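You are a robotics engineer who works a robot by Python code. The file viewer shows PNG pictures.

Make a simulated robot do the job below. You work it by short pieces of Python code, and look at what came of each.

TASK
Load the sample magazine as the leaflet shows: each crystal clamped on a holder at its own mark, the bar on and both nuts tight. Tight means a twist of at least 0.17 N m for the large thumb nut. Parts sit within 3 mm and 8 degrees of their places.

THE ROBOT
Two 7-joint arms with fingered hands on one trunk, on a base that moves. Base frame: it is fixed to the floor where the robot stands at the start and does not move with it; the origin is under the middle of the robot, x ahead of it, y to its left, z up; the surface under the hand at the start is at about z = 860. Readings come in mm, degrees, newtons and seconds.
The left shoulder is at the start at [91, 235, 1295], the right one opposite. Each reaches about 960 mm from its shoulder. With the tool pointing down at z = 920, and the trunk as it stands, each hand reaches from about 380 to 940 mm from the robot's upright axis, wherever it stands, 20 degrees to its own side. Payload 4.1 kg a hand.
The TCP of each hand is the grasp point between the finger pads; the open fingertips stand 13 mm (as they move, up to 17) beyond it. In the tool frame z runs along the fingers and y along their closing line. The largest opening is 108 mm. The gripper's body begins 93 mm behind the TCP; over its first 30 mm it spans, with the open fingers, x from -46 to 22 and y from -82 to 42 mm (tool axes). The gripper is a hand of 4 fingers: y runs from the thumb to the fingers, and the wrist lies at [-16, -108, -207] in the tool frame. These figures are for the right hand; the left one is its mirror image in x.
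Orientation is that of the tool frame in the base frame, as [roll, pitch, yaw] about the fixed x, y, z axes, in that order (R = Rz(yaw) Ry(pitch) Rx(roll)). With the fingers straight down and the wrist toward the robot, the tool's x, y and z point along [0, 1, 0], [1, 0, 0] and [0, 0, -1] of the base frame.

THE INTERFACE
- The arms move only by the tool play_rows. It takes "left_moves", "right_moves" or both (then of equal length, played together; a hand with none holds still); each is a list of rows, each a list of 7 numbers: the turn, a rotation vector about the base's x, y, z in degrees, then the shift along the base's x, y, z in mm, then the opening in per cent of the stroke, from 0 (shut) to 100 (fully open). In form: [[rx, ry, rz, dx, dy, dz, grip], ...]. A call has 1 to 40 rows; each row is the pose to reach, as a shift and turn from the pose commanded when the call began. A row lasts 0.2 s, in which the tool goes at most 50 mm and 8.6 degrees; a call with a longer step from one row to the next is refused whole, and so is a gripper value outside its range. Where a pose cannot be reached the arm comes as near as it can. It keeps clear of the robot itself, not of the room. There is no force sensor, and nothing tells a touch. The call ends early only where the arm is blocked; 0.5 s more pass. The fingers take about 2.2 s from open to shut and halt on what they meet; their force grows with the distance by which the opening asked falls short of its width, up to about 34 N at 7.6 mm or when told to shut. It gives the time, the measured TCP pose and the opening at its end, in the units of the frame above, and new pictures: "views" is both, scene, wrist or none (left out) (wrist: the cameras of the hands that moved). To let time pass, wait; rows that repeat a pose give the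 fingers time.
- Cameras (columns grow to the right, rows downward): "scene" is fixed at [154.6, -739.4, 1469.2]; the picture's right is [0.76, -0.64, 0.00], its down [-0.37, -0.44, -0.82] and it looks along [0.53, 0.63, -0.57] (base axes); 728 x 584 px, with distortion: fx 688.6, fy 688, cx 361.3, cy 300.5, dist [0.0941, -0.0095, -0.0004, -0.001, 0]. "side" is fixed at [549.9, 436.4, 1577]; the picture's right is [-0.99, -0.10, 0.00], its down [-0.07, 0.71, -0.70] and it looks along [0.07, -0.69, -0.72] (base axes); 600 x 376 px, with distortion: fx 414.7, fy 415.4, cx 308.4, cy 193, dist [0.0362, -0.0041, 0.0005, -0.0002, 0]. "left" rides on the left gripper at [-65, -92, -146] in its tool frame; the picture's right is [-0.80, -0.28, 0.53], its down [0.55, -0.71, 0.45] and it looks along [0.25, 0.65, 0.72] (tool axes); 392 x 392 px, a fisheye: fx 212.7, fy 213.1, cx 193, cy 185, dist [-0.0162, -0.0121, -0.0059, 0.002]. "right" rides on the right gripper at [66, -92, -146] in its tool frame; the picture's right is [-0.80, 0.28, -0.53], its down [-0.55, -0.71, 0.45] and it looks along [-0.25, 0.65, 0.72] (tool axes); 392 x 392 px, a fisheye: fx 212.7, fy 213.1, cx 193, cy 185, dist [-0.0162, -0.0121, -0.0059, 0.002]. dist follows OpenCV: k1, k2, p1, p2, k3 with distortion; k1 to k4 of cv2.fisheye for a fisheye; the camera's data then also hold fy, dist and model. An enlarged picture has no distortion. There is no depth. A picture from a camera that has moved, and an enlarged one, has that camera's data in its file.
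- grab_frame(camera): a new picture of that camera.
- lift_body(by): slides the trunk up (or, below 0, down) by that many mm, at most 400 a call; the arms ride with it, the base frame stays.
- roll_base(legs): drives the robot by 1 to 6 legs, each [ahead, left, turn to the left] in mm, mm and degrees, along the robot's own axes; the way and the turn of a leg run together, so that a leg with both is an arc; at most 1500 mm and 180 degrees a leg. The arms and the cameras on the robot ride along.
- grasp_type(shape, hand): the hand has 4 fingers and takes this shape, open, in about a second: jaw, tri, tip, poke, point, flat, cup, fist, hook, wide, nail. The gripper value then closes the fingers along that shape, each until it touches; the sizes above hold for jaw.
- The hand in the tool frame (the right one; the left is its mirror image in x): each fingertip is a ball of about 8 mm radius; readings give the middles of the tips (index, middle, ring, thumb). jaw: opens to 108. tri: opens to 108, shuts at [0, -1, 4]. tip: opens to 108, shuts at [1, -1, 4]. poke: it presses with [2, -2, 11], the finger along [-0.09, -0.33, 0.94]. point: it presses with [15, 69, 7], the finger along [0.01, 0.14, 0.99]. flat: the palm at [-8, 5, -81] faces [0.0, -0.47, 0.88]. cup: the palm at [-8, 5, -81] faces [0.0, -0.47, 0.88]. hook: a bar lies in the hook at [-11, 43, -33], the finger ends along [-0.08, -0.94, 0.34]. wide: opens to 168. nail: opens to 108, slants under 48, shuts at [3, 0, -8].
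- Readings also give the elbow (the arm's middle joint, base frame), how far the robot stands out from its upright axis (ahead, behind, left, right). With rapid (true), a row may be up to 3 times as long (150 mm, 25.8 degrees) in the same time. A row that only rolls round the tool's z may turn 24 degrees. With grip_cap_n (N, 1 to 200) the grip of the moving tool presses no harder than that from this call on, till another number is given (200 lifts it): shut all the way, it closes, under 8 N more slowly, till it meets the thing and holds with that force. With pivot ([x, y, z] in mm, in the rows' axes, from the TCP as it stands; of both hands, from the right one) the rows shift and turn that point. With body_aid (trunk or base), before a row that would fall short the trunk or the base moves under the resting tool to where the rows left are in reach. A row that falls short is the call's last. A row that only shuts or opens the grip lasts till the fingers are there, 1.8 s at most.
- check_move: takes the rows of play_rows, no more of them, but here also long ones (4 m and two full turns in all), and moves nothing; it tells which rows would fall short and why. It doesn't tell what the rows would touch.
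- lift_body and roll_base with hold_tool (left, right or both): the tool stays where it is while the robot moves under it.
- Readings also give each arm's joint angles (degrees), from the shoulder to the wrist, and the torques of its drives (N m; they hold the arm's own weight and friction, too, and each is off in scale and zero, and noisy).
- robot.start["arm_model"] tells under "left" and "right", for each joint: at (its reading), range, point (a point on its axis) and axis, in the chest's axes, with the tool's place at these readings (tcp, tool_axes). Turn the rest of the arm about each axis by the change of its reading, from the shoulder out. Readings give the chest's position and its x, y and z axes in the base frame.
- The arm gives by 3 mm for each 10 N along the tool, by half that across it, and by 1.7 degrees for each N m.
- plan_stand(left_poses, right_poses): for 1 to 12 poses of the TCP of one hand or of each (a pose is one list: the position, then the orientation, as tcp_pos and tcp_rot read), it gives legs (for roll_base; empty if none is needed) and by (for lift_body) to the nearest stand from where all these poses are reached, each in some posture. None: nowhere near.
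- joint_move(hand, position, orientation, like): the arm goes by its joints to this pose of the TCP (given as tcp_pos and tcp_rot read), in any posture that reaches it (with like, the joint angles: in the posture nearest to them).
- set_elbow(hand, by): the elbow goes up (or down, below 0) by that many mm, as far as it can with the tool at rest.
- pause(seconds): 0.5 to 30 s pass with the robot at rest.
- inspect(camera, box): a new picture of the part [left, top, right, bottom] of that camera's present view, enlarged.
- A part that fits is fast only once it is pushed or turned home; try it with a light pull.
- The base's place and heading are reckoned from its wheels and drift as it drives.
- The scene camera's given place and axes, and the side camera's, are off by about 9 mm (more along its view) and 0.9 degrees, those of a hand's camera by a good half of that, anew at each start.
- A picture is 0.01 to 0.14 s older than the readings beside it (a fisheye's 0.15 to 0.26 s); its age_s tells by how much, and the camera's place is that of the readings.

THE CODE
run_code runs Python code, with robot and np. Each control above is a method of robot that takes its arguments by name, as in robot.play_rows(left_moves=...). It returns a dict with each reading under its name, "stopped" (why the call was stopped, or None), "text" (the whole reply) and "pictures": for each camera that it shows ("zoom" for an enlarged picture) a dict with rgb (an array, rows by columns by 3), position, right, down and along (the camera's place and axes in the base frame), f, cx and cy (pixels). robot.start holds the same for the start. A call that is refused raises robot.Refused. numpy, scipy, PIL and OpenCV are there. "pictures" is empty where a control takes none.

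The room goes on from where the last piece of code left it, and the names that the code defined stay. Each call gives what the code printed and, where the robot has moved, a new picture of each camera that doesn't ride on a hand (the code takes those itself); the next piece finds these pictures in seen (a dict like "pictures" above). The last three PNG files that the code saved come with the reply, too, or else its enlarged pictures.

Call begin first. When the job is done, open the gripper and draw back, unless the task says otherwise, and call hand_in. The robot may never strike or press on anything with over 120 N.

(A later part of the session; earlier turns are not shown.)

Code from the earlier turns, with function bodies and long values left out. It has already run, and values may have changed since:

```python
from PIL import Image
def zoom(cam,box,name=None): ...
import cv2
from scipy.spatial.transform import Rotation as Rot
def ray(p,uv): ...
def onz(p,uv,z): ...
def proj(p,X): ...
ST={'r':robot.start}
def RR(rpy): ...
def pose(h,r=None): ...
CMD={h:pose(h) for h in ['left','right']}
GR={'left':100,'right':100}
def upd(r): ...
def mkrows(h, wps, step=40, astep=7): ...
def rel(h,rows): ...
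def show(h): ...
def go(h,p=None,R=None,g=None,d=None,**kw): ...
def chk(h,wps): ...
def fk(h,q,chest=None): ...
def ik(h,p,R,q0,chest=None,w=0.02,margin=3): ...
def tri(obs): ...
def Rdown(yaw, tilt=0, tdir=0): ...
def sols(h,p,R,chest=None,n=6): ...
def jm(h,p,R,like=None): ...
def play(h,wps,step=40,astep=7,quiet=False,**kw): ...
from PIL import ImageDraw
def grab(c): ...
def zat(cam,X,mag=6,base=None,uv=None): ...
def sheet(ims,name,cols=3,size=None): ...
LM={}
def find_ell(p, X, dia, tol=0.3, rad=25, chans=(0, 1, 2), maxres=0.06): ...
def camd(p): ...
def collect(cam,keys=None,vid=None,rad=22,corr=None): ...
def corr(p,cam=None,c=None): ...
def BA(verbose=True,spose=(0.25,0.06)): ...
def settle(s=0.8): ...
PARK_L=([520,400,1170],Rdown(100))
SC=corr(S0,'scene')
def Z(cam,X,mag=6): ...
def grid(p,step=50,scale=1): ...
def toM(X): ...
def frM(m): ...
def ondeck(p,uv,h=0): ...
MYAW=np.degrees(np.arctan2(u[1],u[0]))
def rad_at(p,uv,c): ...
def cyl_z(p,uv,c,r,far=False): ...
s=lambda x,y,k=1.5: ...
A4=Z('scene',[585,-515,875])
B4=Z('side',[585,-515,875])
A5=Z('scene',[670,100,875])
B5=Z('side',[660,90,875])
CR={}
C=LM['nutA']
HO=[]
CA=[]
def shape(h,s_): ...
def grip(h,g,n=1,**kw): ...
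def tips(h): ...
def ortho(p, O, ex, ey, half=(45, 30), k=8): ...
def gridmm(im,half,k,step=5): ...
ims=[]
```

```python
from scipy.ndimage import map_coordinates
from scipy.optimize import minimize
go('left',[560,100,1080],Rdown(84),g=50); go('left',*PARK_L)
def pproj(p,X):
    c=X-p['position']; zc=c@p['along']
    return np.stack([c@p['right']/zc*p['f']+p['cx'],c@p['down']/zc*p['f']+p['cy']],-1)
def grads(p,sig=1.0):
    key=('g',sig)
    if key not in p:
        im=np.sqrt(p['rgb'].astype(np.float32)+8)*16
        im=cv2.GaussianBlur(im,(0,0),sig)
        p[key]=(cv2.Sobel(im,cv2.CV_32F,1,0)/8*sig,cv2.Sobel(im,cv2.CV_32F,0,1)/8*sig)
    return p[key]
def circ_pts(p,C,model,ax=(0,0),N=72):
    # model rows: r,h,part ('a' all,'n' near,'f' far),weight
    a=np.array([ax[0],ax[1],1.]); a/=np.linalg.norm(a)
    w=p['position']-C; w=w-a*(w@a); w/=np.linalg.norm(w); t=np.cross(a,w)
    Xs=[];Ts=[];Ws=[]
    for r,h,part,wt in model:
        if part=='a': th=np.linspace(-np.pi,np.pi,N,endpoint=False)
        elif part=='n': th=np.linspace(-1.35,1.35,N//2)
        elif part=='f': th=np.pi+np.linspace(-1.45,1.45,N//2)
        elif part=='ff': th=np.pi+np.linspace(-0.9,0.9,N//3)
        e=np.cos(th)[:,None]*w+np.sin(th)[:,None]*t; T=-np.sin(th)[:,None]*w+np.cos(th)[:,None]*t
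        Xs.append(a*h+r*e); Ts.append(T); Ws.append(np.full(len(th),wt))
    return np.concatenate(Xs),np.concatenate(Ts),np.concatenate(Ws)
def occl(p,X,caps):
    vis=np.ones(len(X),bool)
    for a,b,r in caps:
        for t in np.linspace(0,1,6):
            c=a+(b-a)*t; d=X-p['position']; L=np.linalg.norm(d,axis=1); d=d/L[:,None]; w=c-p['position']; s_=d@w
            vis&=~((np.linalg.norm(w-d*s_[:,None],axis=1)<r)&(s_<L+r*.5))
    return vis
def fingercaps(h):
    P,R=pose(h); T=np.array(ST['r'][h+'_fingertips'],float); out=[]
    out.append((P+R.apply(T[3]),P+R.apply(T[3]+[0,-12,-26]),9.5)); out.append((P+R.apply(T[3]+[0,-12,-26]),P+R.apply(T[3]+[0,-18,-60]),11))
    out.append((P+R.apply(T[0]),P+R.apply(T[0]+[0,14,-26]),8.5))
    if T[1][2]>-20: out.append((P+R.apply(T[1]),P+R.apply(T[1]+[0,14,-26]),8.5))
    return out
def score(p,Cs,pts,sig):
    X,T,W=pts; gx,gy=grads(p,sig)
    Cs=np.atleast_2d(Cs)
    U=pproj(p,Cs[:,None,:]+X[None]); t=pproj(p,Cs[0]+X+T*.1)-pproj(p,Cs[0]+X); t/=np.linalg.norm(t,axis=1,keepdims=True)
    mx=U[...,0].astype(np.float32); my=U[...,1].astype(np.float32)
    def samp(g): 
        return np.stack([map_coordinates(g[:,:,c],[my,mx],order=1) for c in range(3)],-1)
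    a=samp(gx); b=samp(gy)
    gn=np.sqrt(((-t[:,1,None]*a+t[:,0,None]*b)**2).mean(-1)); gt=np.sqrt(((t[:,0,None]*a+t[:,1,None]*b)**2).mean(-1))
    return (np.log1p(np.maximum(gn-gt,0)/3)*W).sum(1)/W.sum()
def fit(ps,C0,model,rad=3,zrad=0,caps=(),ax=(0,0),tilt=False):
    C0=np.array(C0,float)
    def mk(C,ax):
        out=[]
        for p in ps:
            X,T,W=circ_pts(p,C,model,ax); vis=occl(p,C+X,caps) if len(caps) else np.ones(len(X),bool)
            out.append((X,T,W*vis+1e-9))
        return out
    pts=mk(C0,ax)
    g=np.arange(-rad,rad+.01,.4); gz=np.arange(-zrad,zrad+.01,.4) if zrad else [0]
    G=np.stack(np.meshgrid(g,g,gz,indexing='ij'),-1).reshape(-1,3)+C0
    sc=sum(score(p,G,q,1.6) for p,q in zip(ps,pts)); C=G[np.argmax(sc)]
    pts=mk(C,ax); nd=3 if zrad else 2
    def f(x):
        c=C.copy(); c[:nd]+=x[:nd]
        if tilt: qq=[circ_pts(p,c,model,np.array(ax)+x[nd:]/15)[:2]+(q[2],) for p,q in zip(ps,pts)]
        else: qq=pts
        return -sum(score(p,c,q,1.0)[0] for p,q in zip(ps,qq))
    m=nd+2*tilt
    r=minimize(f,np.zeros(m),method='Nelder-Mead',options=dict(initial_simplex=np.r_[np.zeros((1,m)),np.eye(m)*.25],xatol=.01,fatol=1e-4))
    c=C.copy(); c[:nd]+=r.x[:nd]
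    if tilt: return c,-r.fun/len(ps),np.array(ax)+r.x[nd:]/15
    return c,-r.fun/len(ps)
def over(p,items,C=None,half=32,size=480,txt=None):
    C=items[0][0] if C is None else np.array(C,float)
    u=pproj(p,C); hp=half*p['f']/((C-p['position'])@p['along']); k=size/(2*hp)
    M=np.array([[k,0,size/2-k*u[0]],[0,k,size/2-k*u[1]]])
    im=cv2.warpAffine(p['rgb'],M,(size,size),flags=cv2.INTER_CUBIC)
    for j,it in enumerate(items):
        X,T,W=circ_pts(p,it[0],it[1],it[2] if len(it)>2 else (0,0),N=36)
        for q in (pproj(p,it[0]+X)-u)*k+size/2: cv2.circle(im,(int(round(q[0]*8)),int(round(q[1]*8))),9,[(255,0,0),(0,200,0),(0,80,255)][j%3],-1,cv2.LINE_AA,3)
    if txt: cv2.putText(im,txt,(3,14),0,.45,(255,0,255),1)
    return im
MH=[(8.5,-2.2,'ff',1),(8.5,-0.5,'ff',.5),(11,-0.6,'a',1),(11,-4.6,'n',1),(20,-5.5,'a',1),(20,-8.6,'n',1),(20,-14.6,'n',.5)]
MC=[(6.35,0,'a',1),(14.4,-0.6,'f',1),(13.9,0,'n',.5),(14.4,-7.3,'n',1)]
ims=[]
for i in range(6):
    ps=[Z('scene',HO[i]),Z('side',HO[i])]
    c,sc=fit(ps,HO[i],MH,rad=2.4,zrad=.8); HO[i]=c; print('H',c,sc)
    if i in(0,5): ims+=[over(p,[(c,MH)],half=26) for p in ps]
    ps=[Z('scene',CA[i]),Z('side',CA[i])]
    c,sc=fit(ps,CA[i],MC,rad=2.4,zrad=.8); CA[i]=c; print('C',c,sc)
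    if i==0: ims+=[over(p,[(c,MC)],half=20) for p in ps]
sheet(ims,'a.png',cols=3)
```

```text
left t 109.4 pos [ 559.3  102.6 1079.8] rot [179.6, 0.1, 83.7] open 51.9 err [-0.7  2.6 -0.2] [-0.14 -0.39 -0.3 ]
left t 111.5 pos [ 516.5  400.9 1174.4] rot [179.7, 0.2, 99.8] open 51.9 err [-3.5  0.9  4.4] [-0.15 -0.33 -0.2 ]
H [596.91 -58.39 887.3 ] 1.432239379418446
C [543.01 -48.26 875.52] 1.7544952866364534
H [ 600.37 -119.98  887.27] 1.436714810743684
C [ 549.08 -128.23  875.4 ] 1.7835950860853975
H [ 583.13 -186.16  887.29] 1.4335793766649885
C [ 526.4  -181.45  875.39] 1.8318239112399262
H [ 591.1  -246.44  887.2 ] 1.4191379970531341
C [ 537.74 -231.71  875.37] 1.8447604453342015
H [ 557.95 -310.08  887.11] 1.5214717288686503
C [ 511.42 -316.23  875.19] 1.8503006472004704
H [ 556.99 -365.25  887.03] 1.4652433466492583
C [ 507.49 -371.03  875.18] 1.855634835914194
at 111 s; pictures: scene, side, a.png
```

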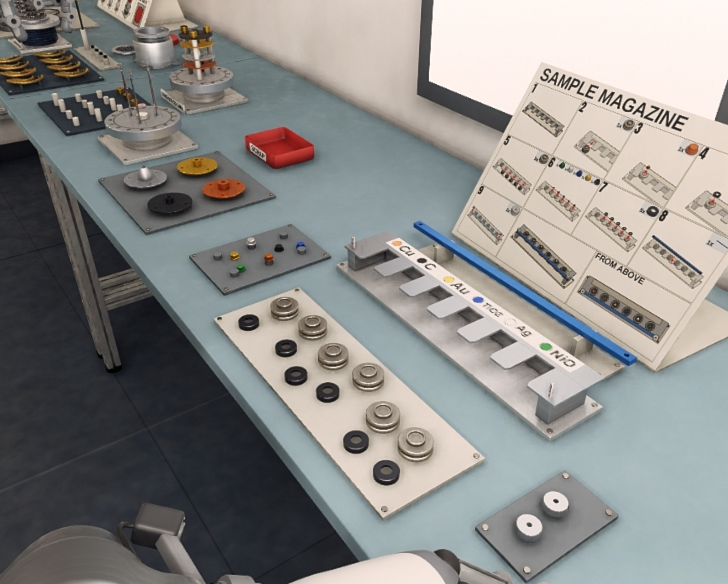

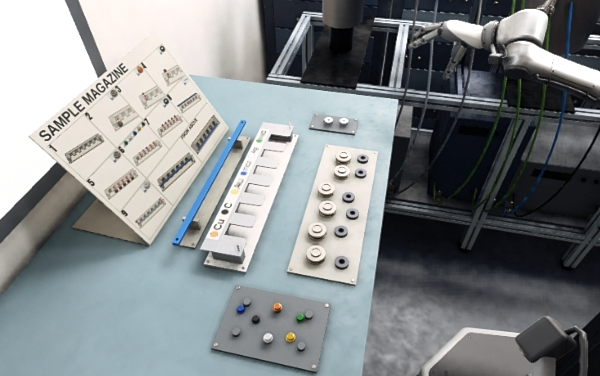

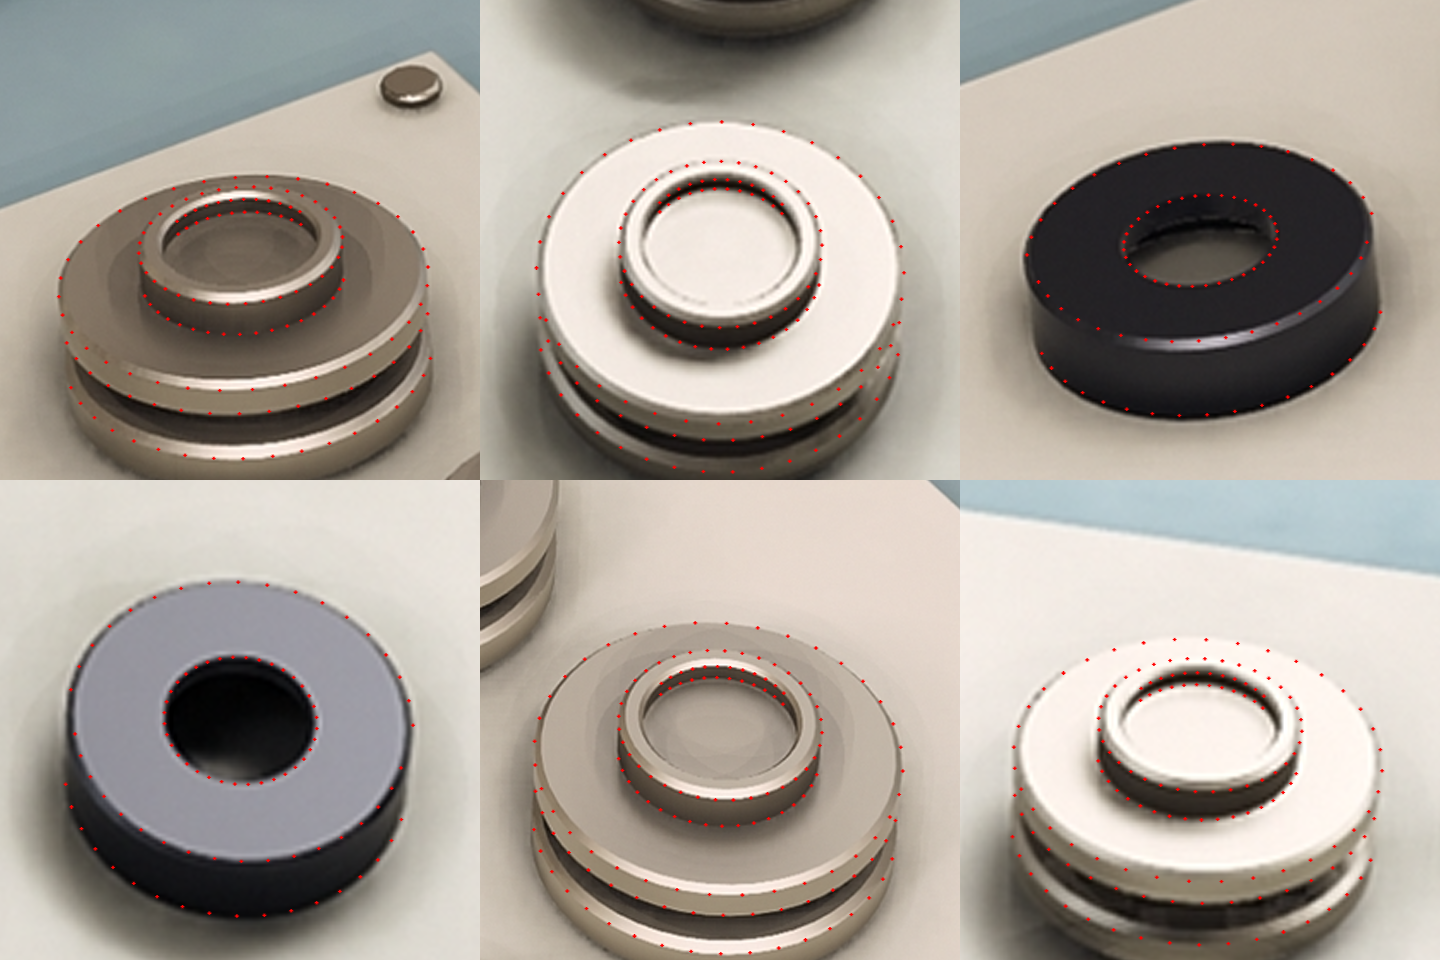

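```python
def goc(h,p,R,g=None,tol=0.3,it=3,step=40,quiet=False,wait=0.5):
    # go, then trim the command until the measured pose is the wanted one
    p=np.array(p,float); go(h,p+OFF[h][0],OFF[h][1]*R,g,step=step,quiet=True); settle(wait)
    for i in range(it):
        P,Q=pose(h); e=p-P; er=(R*Q.inv())
        if np.abs(e).max()<tol and np.degrees(er.magnitude())<0.35: break
        if np.abs(e).max()>4: print('large error',e); break
        OFF[h]=(OFF[h][0]+e*0.9,er*OFF[h][1])
        go(h,p+OFF[h][0],OFF[h][1]*R,quiet=True); settle(wait)
    P,Q=pose(h)
    if not quiet: print(h,'at',P,'err',P-p,np.degrees((Q*R.inv()).as_rotvec()),'off',OFF[h][0],'it',i,'open',ST['r'][h+'_opening'])
OFF={h:(np.zeros(3),Rot.identity()) for h in ['left','right']}
def zero(h): OFF[h]=(np.zeros(3),Rot.identity())
def pinch_off(h,w):
    x=np.interp(w,[12,29,40],[-0.8,0.3,1.3]); return np.array([x if h=='left' else -x,0,2.8])
def clear(C,yaw,w,obs):
    d=np.array([np.sin(np.radians(yaw)),-np.cos(np.radians(yaw))])
    return min(np.linalg.norm(C[:2]+sg*d*(w/2+8+e)-o[:2])-r-7.5 for sg in(-1,1) for e in (0,3) for o,r in obs)
for i in range(6):
    obs=[(HO[j],20) for j in range(i+1,6)]+[(CA[j],14.4) for j in range(1 if i else 0,6)]
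    print(i,[(y,round(clear(HO[i],y,50,obs),1)) for y in range(50,141,10)])
h='left'; R=Rdown(105); Pg=HO[0]+[0,0,-9.5]-R.apply(pinch_off(h,40))
go(h,[560,100,1080],R,g=47); go(h,Pg+[0,0,60],R)
goc(h,Pg+[0,0,25],R); print(ST['r']['left_joint angles'])
def look(h,items,C=None,half=45,cams=None,name='a.png',size=480,mag=None):
    ims=[];ps=[]
    C=items[0][0] if C is None else C
    for c in cams or ['scene','side',h]:
        p=Z(c,C,mag or (6 if c in('scene','side') else 4)); ps.append(p); ims.append(over(p,items,C,half,size,c))
    if name: sheet(ims,name,cols=3)
    return ps,ims
MB=[(1,0,'a',1)]
_=look(h,[(HO[0],MH)]+[(t,MB) for t in tips(h)[[0,3]]],C=HO[0]+[0,0,5])
```

```text
0 [(50, np.float64(7.5)), (60, np.float64(2.2)), (70, np.float64(-1.7)), (80, np.float64(-3.0)), (90, np.float64(-1.3)), (100, np.float64(2.8)), (110, np.float64(8.2)), (120, np.float64(14.3)), (130, np.float64(20.5)), (140, np.float64(15.7))]
1 [(50, np.float64(17.4)), (60, np.float64(11.2)), (70, np.float64(5.1)), (80, np.float64(-0.4)), (90, np.float64(-4.5)), (100, np.float64(-5.9)), (110, np.float64(-4.0)), (120, np.float64(0.5)), (130, np.float64(6.1)), (140, np.float64(11.5))]
2 [(50, np.float64(12.6)), (60, np.float64(6.9)), (70, np.float64(2.2)), (80, np.float64(-0.6)), (90, np.float64(-0.6)), (100, np.float64(2.0)), (110, np.float64(6.6)), (120, np.float64(9.1)), (130, np.float64(6.7)), (140, np.float64(6.7))]
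3 [(50, np.float64(5.2)), (60, np.float64(0.5)), (70, np.float64(-2.2)), (80, np.float64(-2.1)), (90, np.float64(0.9)), (100, np.float64(5.7)), (110, np.float64(11.5)), (120, np.float64(17.6)), (130, np.float64(13.4)), (140, np.float64(9.9))]
4 [(50, np.float64(12.7)), (60, np.float64(6.7)), (70, np.float64(0.5)), (80, np.float64(-5.3)), (90, np.float64(-9.7)), (100, np.float64(-10.8)), (110, np.float64(-7.8)), (120, np.float64(-2.5)), (130, np.float64(3.5)), (140, np.float64(7.9))]
5 [(50, np.float64(9.6)), (60, np.float64(8.1)), (70, np.float64(2.0)), (80, np.float64(-3.4)), (90, np.float64(-7.2)), (100, np.float64(-7.9)), (110, np.float64(-4.9)), (120, np.float64(0.1)), (130, np.float64(6.1)), (140, np.float64(12.3))]
left t 113.7 pos [ 557.5  100.7 1083.8] rot [179.9, 0.3, 105.0] open 51.3 err [-2.5  0.7  3.8] [-0.26 -0.17  0.  ]
left t 116.2 pos [598.3 -57.4 939.3] rot [180.0, 0.1, 105.0] open 51.3 err [ 1.05  2.24 -1.3 ] [-0.1  -0.03  0.  ]
left at [595.6 -59.6 907.5] err [-1.65  0.04  1.9 ] [-0.1  -0.03 -0.  ] off [-0.76  0.87  1.88] it 2 open 51.3
[70.0, 20.7, -89.4, 102.7, 34.0, -92.9, 116.8]
at 121 s; pictures: scene, side, a.png
```

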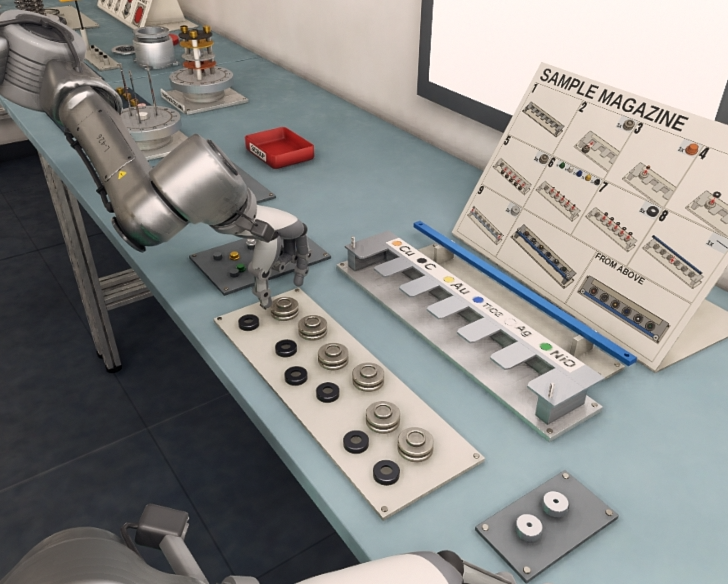

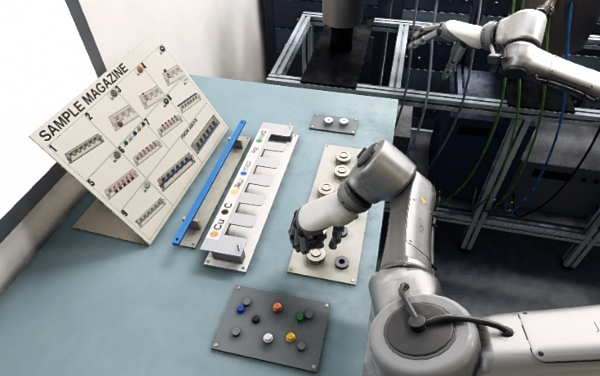

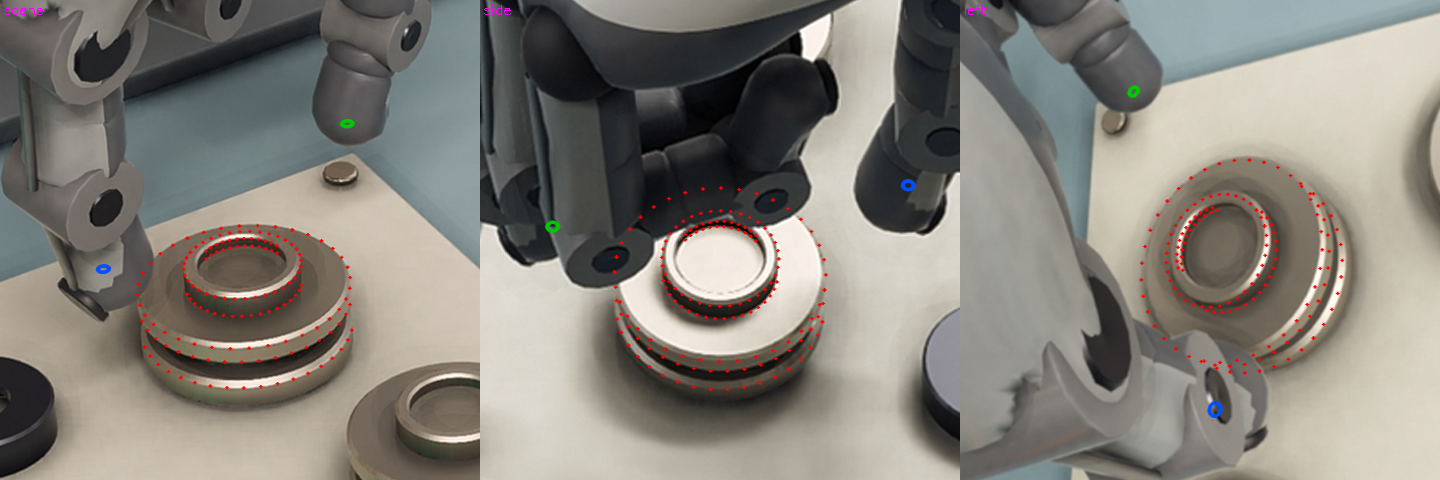

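```python
def err(h):
    P,Q=pose(h); return P-CMD[h][0]
for i in range(3):
    settle(1.0); print('pause',pose(h)[0],err(h),ST['r']['chest position'],ST['r']['t'])
zero(h)
go(h,Pg+[0,0,25],R,quiet=True); print(err(h))
for i in range(3):
    settle(.5); print('pause',err(h),ST['r']['chest position'])
for d in [(0.5,0,0),(0.5,0,0),(0,0.5,0),(0,0.5,0),(0,0,.5),(0,0,.5),(-1,0,0),(0,-1,0),(0,0,-1),(0,0,0),(0,0,0)]:
    P0=pose(h)[0]; go(h,d=d,quiet=True); e1=err(h); settle(.5); print(d,'moved',pose(h)[0]-P0,'err',e1,err(h),ST['r']['chest position'])
```

```text
pause [595.6 -59.6 907.6] [-0.89 -0.83  0.12] [2.8, -2.0, 1282.7] 121.6
pause [595.6 -59.6 907.6] [-0.89 -0.83  0.12] [2.8, -2.0, 1282.7] 122.6
pause [595.6 -59.6 907.5] [-0.89 -0.83  0.02] [2.8, -2.0, 1282.7] 123.6
[-0.35  0.24  0.5 ]
pause [-0.35  0.24  0.5 ] [2.8, -2.0, 1282.7]
pause [-0.35  0.24  0.6 ] [2.8, -2.0, 1282.7]
pause [-0.35  0.24  0.6 ] [2.8, -2.0, 1282.7]
(0.5, 0, 0) moved [ 0.2 -0.3 -0.6] err [-0.65 -0.06  0.1 ] [-0.65 -0.06  0.  ] [2.6, -2.3, 1283.8]
(0.5, 0, 0) moved [1.2 0.8 0.5] err [-0.05  0.74  0.4 ] [0.05 0.74 0.5 ] [2.7, -2.3, 1283.8]
(0, 0.5, 0) moved [-0.1  0.  -0.1] err [0.05 0.24 0.5 ] [-0.05  0.24  0.4 ] [2.7, -2.3, 1283.8]
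(0, 0.5, 0) moved [0. 0. 0.] err [-0.05 -0.26  0.4 ] [-0.05 -0.26  0.4 ] [2.7, -2.3, 1283.8]
(0, 0, 0.5) moved [-0.5  0.3  0. ] err [-0.55 -0.06  0.  ] [-0.55  0.04 -0.1 ] [2.7, -2.3, 1283.8]
(0, 0, 0.5) moved [ 0.9 -0.2  1. ] err [ 0.45 -0.16  0.5 ] [ 0.35 -0.16  0.4 ] [2.7, -2.3, 1283.8]
(-1, 0, 0) moved [-1.3 -0.8  0. ] err [ 0.05 -0.96  0.4 ] [ 0.05 -0.96  0.4 ] [2.7, -2.3, 1283.8]
(0, -1, 0) moved [-2.  -1.2  0.7] err [-1.85 -1.06  1.1 ] [-1.95 -1.16  1.1 ] [2.6, -2.3, 1283.8]
(0, 0, -1) moved [ 1.3  1.4 -1.3] err [-0.65  0.24  0.7 ] [-0.65  0.24  0.8 ] [2.7, -2.3, 1283.8]
(0, 0, 0) moved [0.  0.  0.1] err [-0.65  0.24  0.8 ] [-0.65  0.24  0.9 ] [2.7, -2.3, 1283.8]
(0, 0, 0) moved [ 0.   0.  -0.1] err [-0.65  0.24  0.8 ] [-0.65  0.24  0.8 ] [2.7, -2.3, 1283.8]
at 136 s; pictures: scene, side
```

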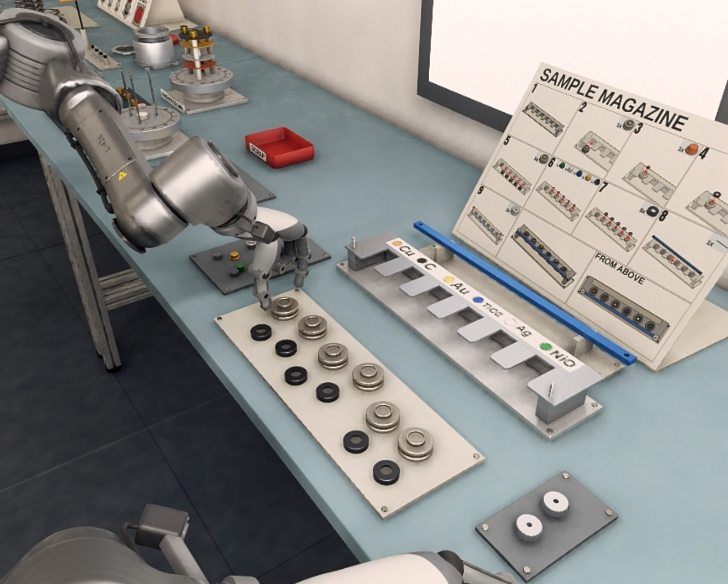

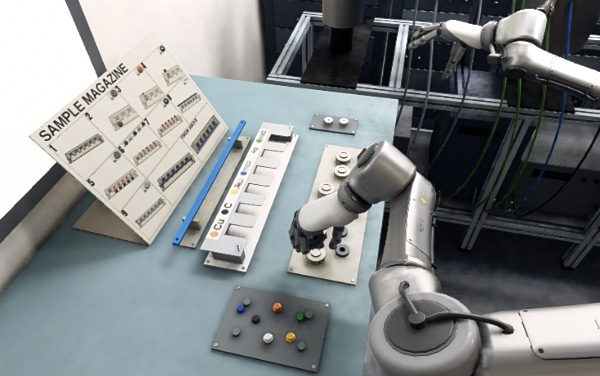

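```python
c0=onz(SC,(261,329),875.5)[0]; ps=[Z('scene',c0),Z('side',c0)]
c,sc=fit(ps[:1],c0,MC,rad=4); print('cap1',CA[0],c,sc); CA[0]=c
T=tips(h)[3]+[0,0,22]
def snap(): return Z('scene',T)
p0=snap(); u0=pproj(p0,T).astype(int); print(u0)
g0=cv2.cvtColor(p0['rgb'],cv2.COLOR_RGB2GRAY).astype(np.float32); tp=g0[u0[1]-60:u0[1]+50,u0[0]-28:u0[0]+28]
def track(p):
    g=cv2.cvtColor(p['rgb'],cv2.COLOR_RGB2GRAY).astype(np.float32); m=cv2.matchTemplate(g,tp,cv2.TM_CCOEFF_NORMED); y,x=np.unravel_index(m.argmax(),m.shape)
    dx=(m[y,x-1]-m[y,x+1])/2/(m[y,x-1]-2*m[y,x]+m[y,x+1]); dy=(m[y-1,x]-m[y+1,x])/2/(m[y-1,x]-2*m[y,x]+m[y+1,x])
    return np.array([x+dx-(u0[0]-28),y+dy-(u0[1]-60)])
k=((T-p0['position'])@p0['along'])/p0['f']; C0=CMD[h][0].copy(); P0=pose(h)[0]
for d in [(0.5,0,0),(0.5,0,0),(0,0.5,0),(0,0.5,0),(0,0,.5),(0,0,.5),(-1,0,0),(0,-1,0),(0,0,-1),(0,0,5),(0,0,-5),(3,0,0),(-3,0,0)]:
    go(h,d=d,quiet=True); settle(.5)
    print(d,'seen',track(snap())*k,'cmd',(pproj(p0,T+CMD[h][0]-C0)-pproj(p0,T))*k,'read',(pproj(p0,T+pose(h)[0]-P0)-pproj(p0,T))*k)
_=look(h,[(CA[0],MC)],half=40)
```

```text
cap1 [543.01 -48.26 875.52] [543.18 -78.15 875.5 ] 1.5046360750497454
[364 291]
(0.5, 0, 0) seen [ 0.47 -0.56] cmd [ 0.42 -0.18] read [-0.29  0.89]
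(0.5, 0, 0) seen [ 0.46 -0.54] cmd [ 0.83 -0.37] read [-0.35  0.85]
(0, 0.5, 0) seen [ 0.46 -0.53] cmd [ 0.55 -0.58] read [-0.35  0.85]
(0, 0.5, 0) seen [-0.04 -1.07] cmd [ 0.27 -0.79] read [-0.64  0.02]
(0, 0, 0.5) seen [-0.05 -1.1 ] cmd [ 0.23 -1.21] read [-0.64  0.02]
(0, 0, 0.5) seen [ 0.43 -1.64] cmd [ 0.18 -1.62] read [ 0.68 -1.3 ]
(-1, 0, 0) seen [-0.25 -2.48] cmd [-0.65 -1.25] read [-0.87 -2.06]
(0, -1, 0) seen [ 0.   -1.87] cmd [-0.08 -0.83] read [-0.79 -0.28]
(0, 0, -1) seen [-0.18 -0.86] cmd [ 0. -0.] read [-0.63  0.1 ]
(0, 0, 5) seen [ 0.27 -5.04] cmd [-0.41 -4.14] read [ 1.02 -4.28]
(0, 0, -5) seen [ 0.02 -0.7 ] cmd [ 0. -0.] read [-0.96  0.66]
(3, 0, 0) seen [ 2.65 -1.92] cmd [ 2.49 -1.1 ] read [ 3.29 -0.86]
(-3, 0, 0) seen [ 0.45 -0.46] cmd [ 0. -0.] read [-0.28  1.04]
at 149 s; pictures: scene, side, a.png
```

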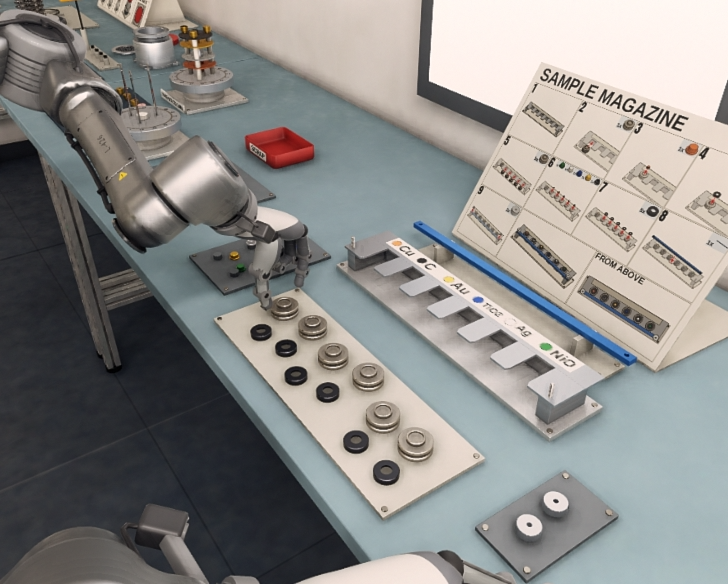

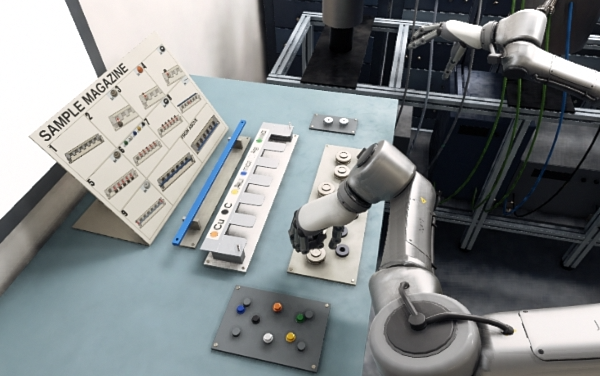

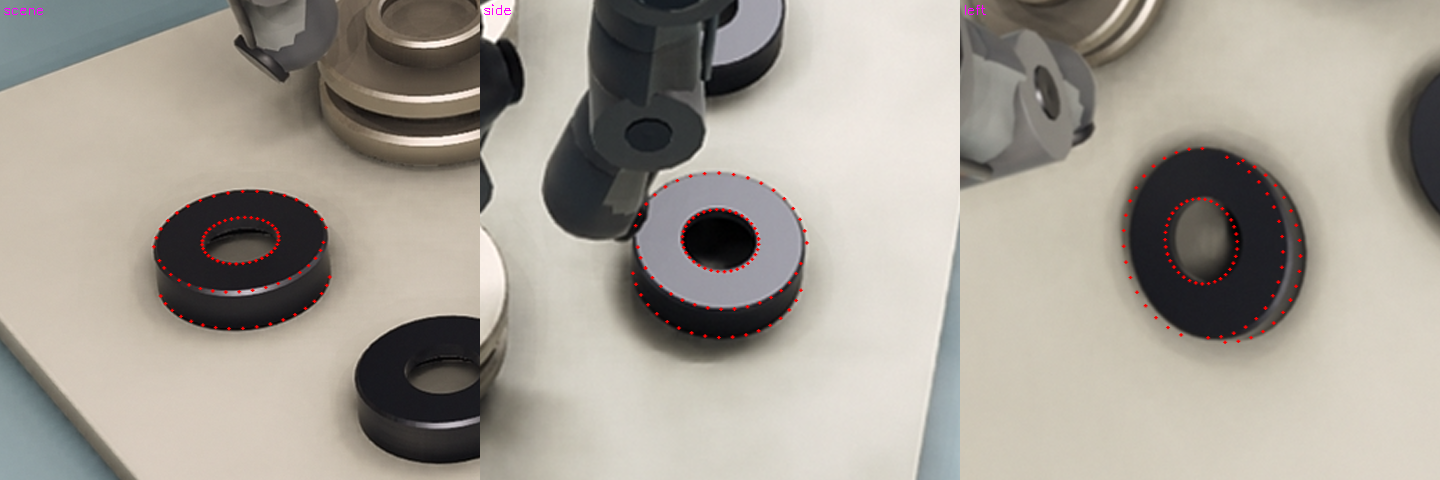

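```python
obs=[(HO[j],20) for j in range(1,6)]+[(CA[j],14.4) for j in range(6)]
print([(y,round(float(clear(HO[0],y,50,obs)),1)) for y in range(50,141,10)])
R=Rdown(76); Pg=HO[0]+[0,0,-9.5]-R.apply(pinch_off(h,40))
go(h,Pg+[0,0,25],R,astep=5); go(h,Pg+[0,0,5],step=7); go(h,Pg,step=3); settle(.5); show(h)
ps,_=look(h,[(HO[0],MH)]+[(t,MB) for t in tips(h)[[0,3]]],C=HO[0]+[0,0,-5])
print(tips(h)[[0,3]])
```

```text
[(50, 17.9), (60, 22.1), (70, 15.9), (80, 9.9), (90, 4.7), (100, 0.8), (110, -0.6), (120, 0.7), (130, 4.5), (140, 9.7)]
left t 150.4 pos [594.9 -60.5 906.3] rot [180.0, 0.0, 76.0] open 51.3 err [-1.7  -0.85  0.7 ] [ 0.  0. -0.]
left t 151.4 pos [596.2 -59.7 884.7] rot [180.0, 0.2, 76.2] open 51.3 err [-0.4  -0.05 -0.9 ] [-0.19  0.05  0.2 ]
left t 152.1 pos [595.4 -59.5 879.9] rot [-179.9, 0.2, 76.1] open 51.3 err [-1.2   0.15 -0.7 ] [-0.17  0.15  0.1 ]
left t 152.6 pos [595.4 -59.7 880.2] rot [180.0, 0.2, 76.1] open 51.3 err [-1.2  -0.05 -0.4 ] [-0.19  0.05  0.1 ]
[[627.36 -67.94 874.4 ]
 [563.82 -48.7  877.99]]
at 153 s; pictures: scene, side, a.png
```

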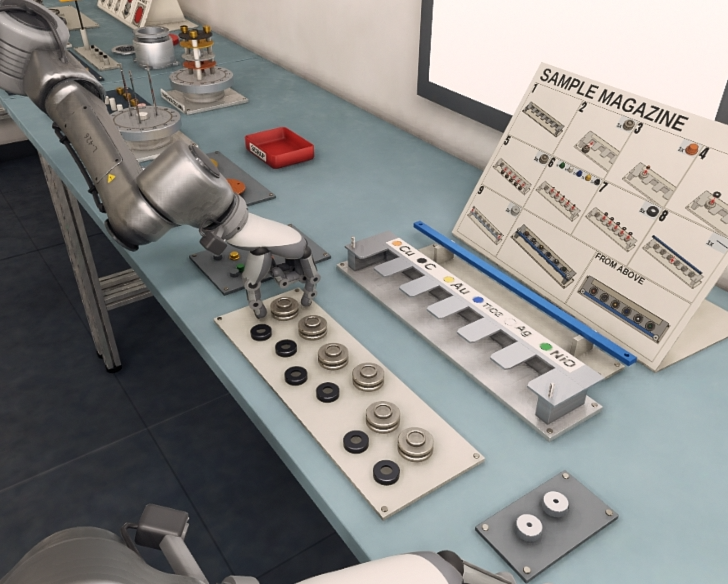

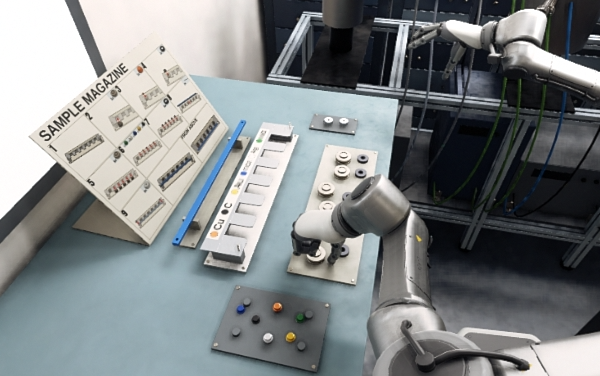

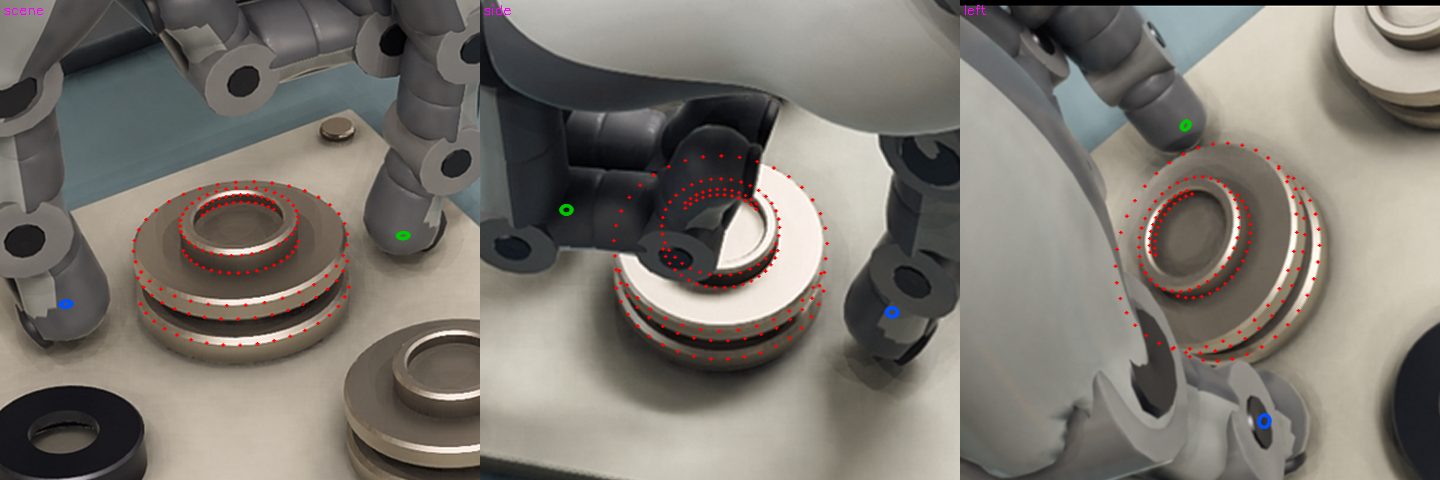

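```python
r=grip(h,39); r=grip(h,0,grip_cap_n=12); settle(.5); print(r['left_opening'],r['left_fingertips'])
ps,im1=look(h,[(HO[0],MH)],C=HO[0]+[0,0,-5],name=None)
go(h,d=[0,0,8],step=4); go(h,d=[0,0,40],step=10); 
RM=Rdown(90+MYAW)
go(h,R=RM,astep=4); settle(.5)
def inhand(h,guess_tool,model,rad=2.4,zrad=2.4,cams=None,tilt=True,half=32):
    P,R=CMD[h]; C=P+R.apply(guess_tool)
    ps=[Z(c,C,6 if c in('scene','side') else 4) for c in (cams or ['scene','side',h])]
    out=fit(ps,C,model,rad=rad,zrad=zrad,caps=fingercaps(h),tilt=tilt)
    c=out[0]; ax=out[2] if tilt else np.zeros(2)
    print('held at',c,'mag',toM(c),'tool',R.inv().apply(c-P),'score %.2f'%out[1],'tilt deg',np.degrees(ax),'open',ST['r'][h+'_opening'])
    return c,ax,[over(p,[(c,model,ax)],half=half,txt=p['cam']) for p in ps]
c,ax,im2=inhand(h,[1.3,0,2.8-9.5],MH)
sheet(im1+im2,'a.png')
```

```text
32.7 [[0.0, 23.5, 5.0], [8.6, -4.5, -56.2], [26.9, -6.4, -63.3], [1.7, -26.6, 2.5]]
left t 156.0 pos [595.1 -60.7 889.9] rot [180.0, 0.2, 76.1] open 33.3 err [-1.5  -1.05  1.3 ] [-0.19  0.05  0.1 ]
left t 157.5 pos [595.2 -58.8 928.8] rot [180.0, 0.2, 76.1] open 33.1 err [-1.4   0.85  0.2 ] [-0.19  0.05  0.1 ]
left t 158.4 pos [595.7 -59.9 928.3] rot [180.0, -0.1, 84.0] open 33.1 err [-0.9  -0.25 -0.3 ] [ 0.1  -0.01  0.25]
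held at [596.23 -58.49 934.86] mag [-190.47  158.54   29.66] tool [ 1.11 -0.49 -6.26] score 1.09 tilt deg [-0.24 -0.06] open 33.1
at 159 s; pictures: scene, side, a.png
```

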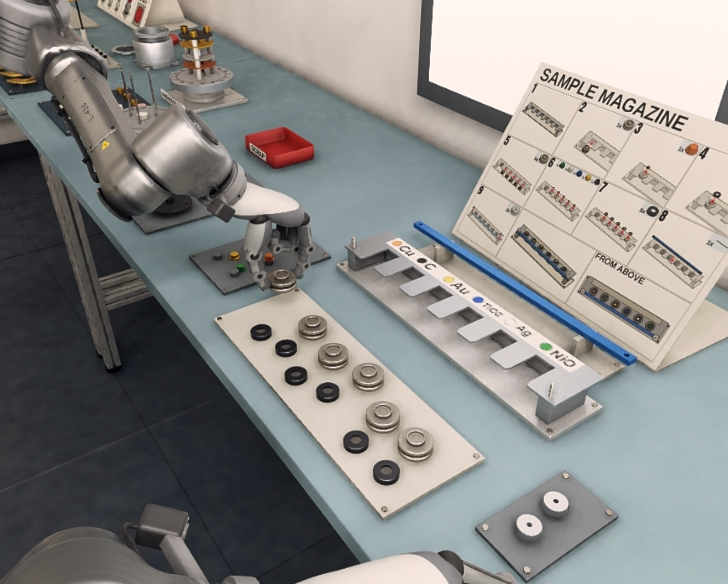

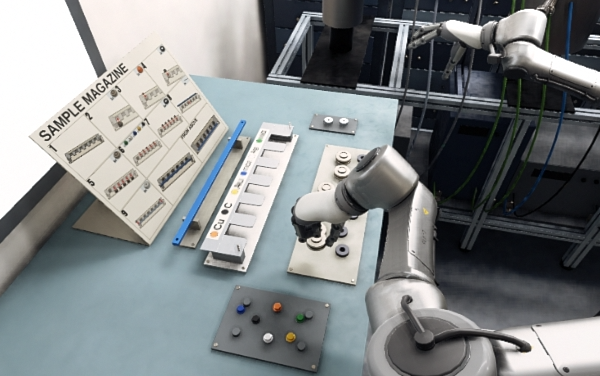

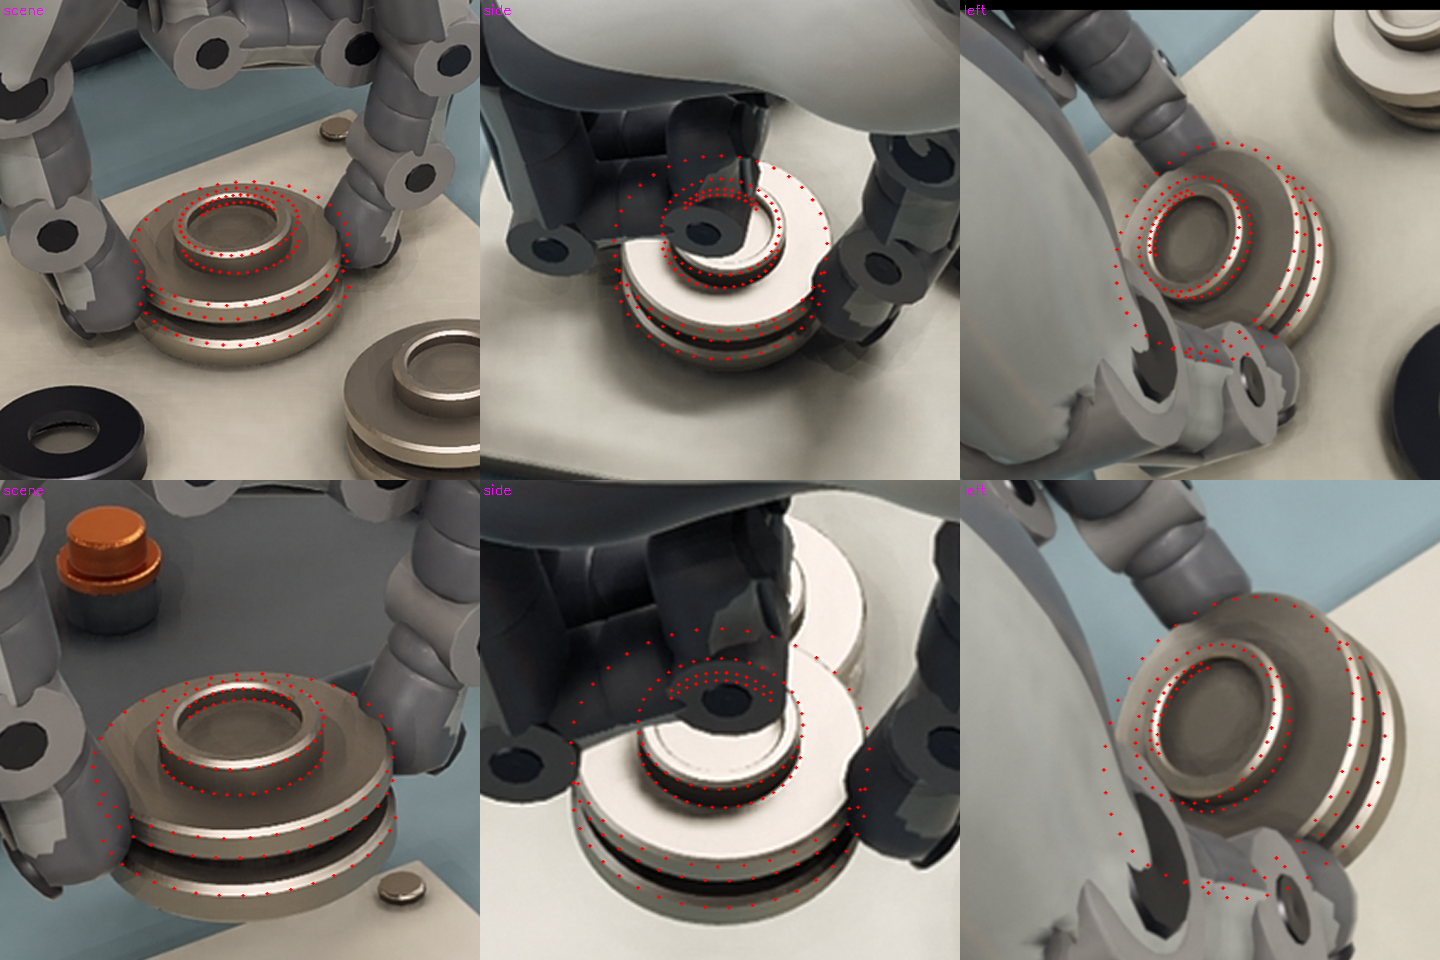

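```python
SV=[154.8,92.85,30.95,-30.95,-92.8,-154.5]
HT=RM.inv().apply(c-CMD[h][0])
def put(h,X,T,R=None,**kw):
    R=CMD[h][1] if R is None else R
    return go(h,np.array(X)-R.apply(T),R,**kw)
put(h,frM([-95,SV[0],30]),HT,step=20); put(h,frM([-90,SV[0],10.1]),HT,step=6); put(h,frM([-78,SV[0],10.1]),HT,step=4); settle(.6)
c,ax,im2=inhand(h,HT,MH,rad=1.6,zrad=1.6,cams=['scene','side'],half=45)
_,im3=look(h,[(c,MH)],cams=[h],name=None)
sheet(im2+im3,'a.png')
```

```text
left t 160.4 pos [688.9 -73.7 930.5] rot [179.9, -0.1, 83.8] open 33.1 err [-2.19  0.05  1.56] [ 0.09 -0.11  0.05]
left t 161.8 pos [695.2 -74.3 907.2] rot [179.9, -0.1, 83.8] open 31.8 err [-0.86 -0.   -1.84] [ 0.09 -0.11  0.05]
left t 163.0 pos [707.3 -75.1 909. ] rot [179.8, -0.1, 83.8] open 31.7 err [-0.69  0.5  -0.04] [ 0.08 -0.21  0.05]
held at [707.67 -73.38 914.75] mag [-78.07 155.86   9.55] tool [ 2.18 -0.56 -5.71] score 1.29 tilt deg [ 0.24 -0.49] open 34.0
at 164 s; pictures: scene, side, a.png
```

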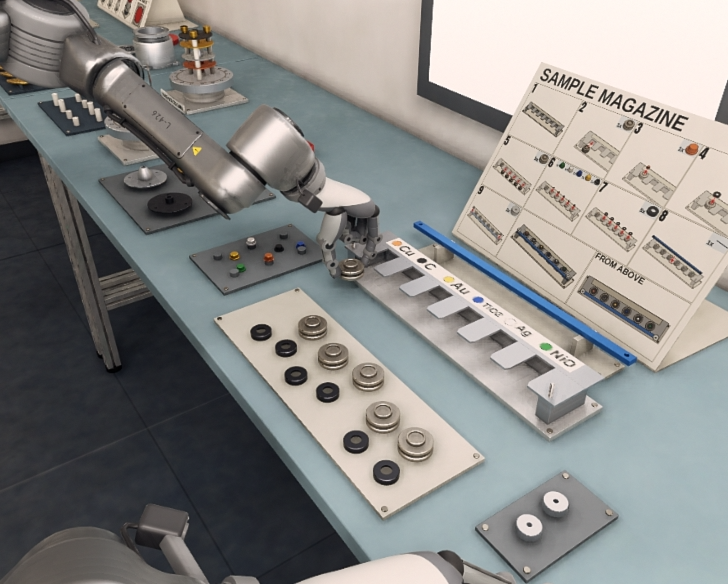

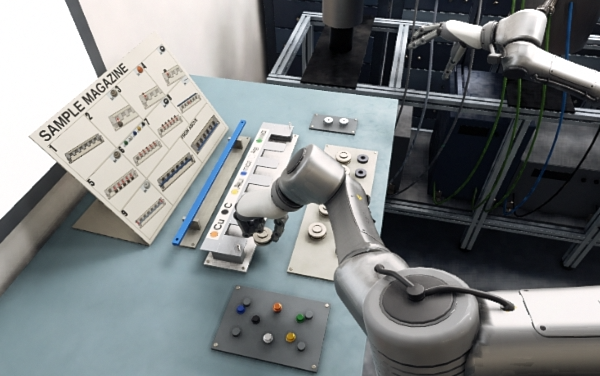

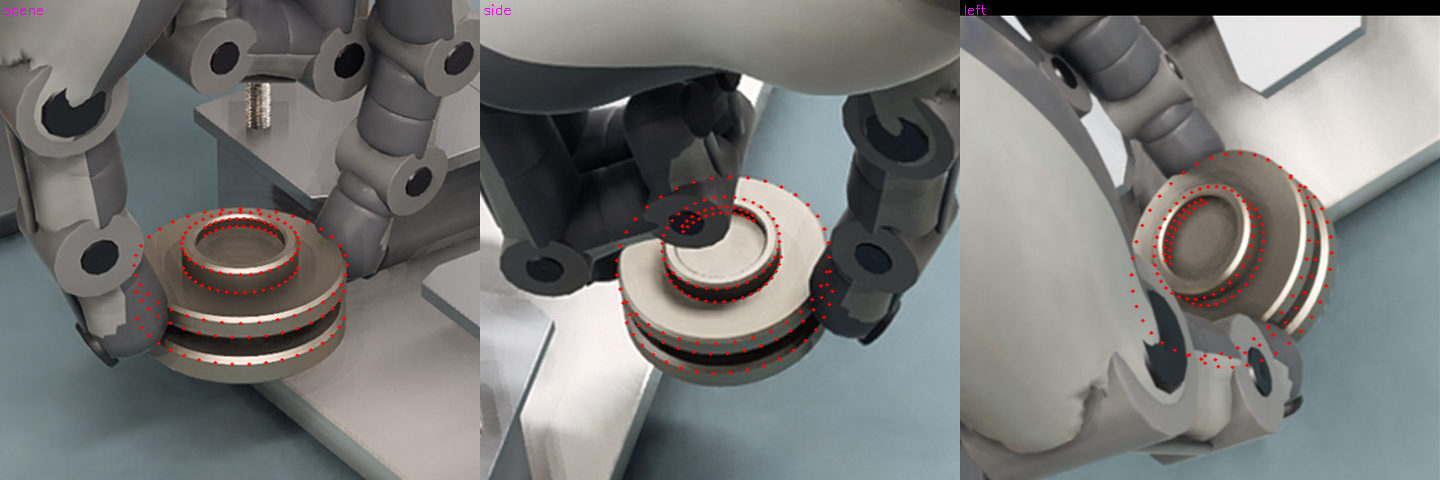

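```python
HT=RM.inv().apply(c-CMD[h][0])
put(h,frM([-68,SV[0],10.1]),HT,step=3); put(h,frM([-54,SV[0],10.1]),HT,step=2); settle(.5)
c1,ax,im2=inhand(h,HT,MH,rad=2.4,zrad=1.6,cams=['scene','side'],half=45)
_,im3=look(h,[(c1,MH)],cams=[h],name=None)
if abs(toM(c1)[0]+54)<1.5:
    put(h,frM([-39,SV[0],10.0]),HT,step=2); settle(.5)
    c1,ax,im4=inhand(h,HT,MH,rad=2.4,zrad=1.6,cams=['scene','side'],half=45)
    im3+=im4+look(h,[(c1,MH)],cams=[h],name=None)[1]
sheet(im2+im3,'a.png')
```

```text
left t 164.9 pos [716.  -76.  910.3] rot [179.9, -0.1, 83.8] open 33.8 err [-1.89  1.76  0.71] [ 0.09 -0.11  0.05]
left t 166.8 pos [730.9 -79.8 909.7] rot [179.9, -0.1, 83.8] open 33.8 err [-0.91 -0.52  0.11] [ 0.09 -0.11  0.05]
held at [731.69 -78.12 916.17] mag [-53.68 153.76  10.97] tool [ 1.14 -0.24 -6.59] score 1.25 tilt deg [ 0.56 -0.76] open 33.8
left t 169.4 pos [744.3 -79.8 909.5] rot [179.9, -0.1, 83.8] open 33.7 err [-2.42  1.11  0.01] [ 0.09 -0.11  0.05]
held at [745.55 -79.12 915.84] mag [-39.8  154.28  10.64] tool [ 1.65 -1.36 -6.35] score 1.21 tilt deg [ 0.28 -0.41] open 33.5
at 170 s; pictures: scene, side, a.png
```

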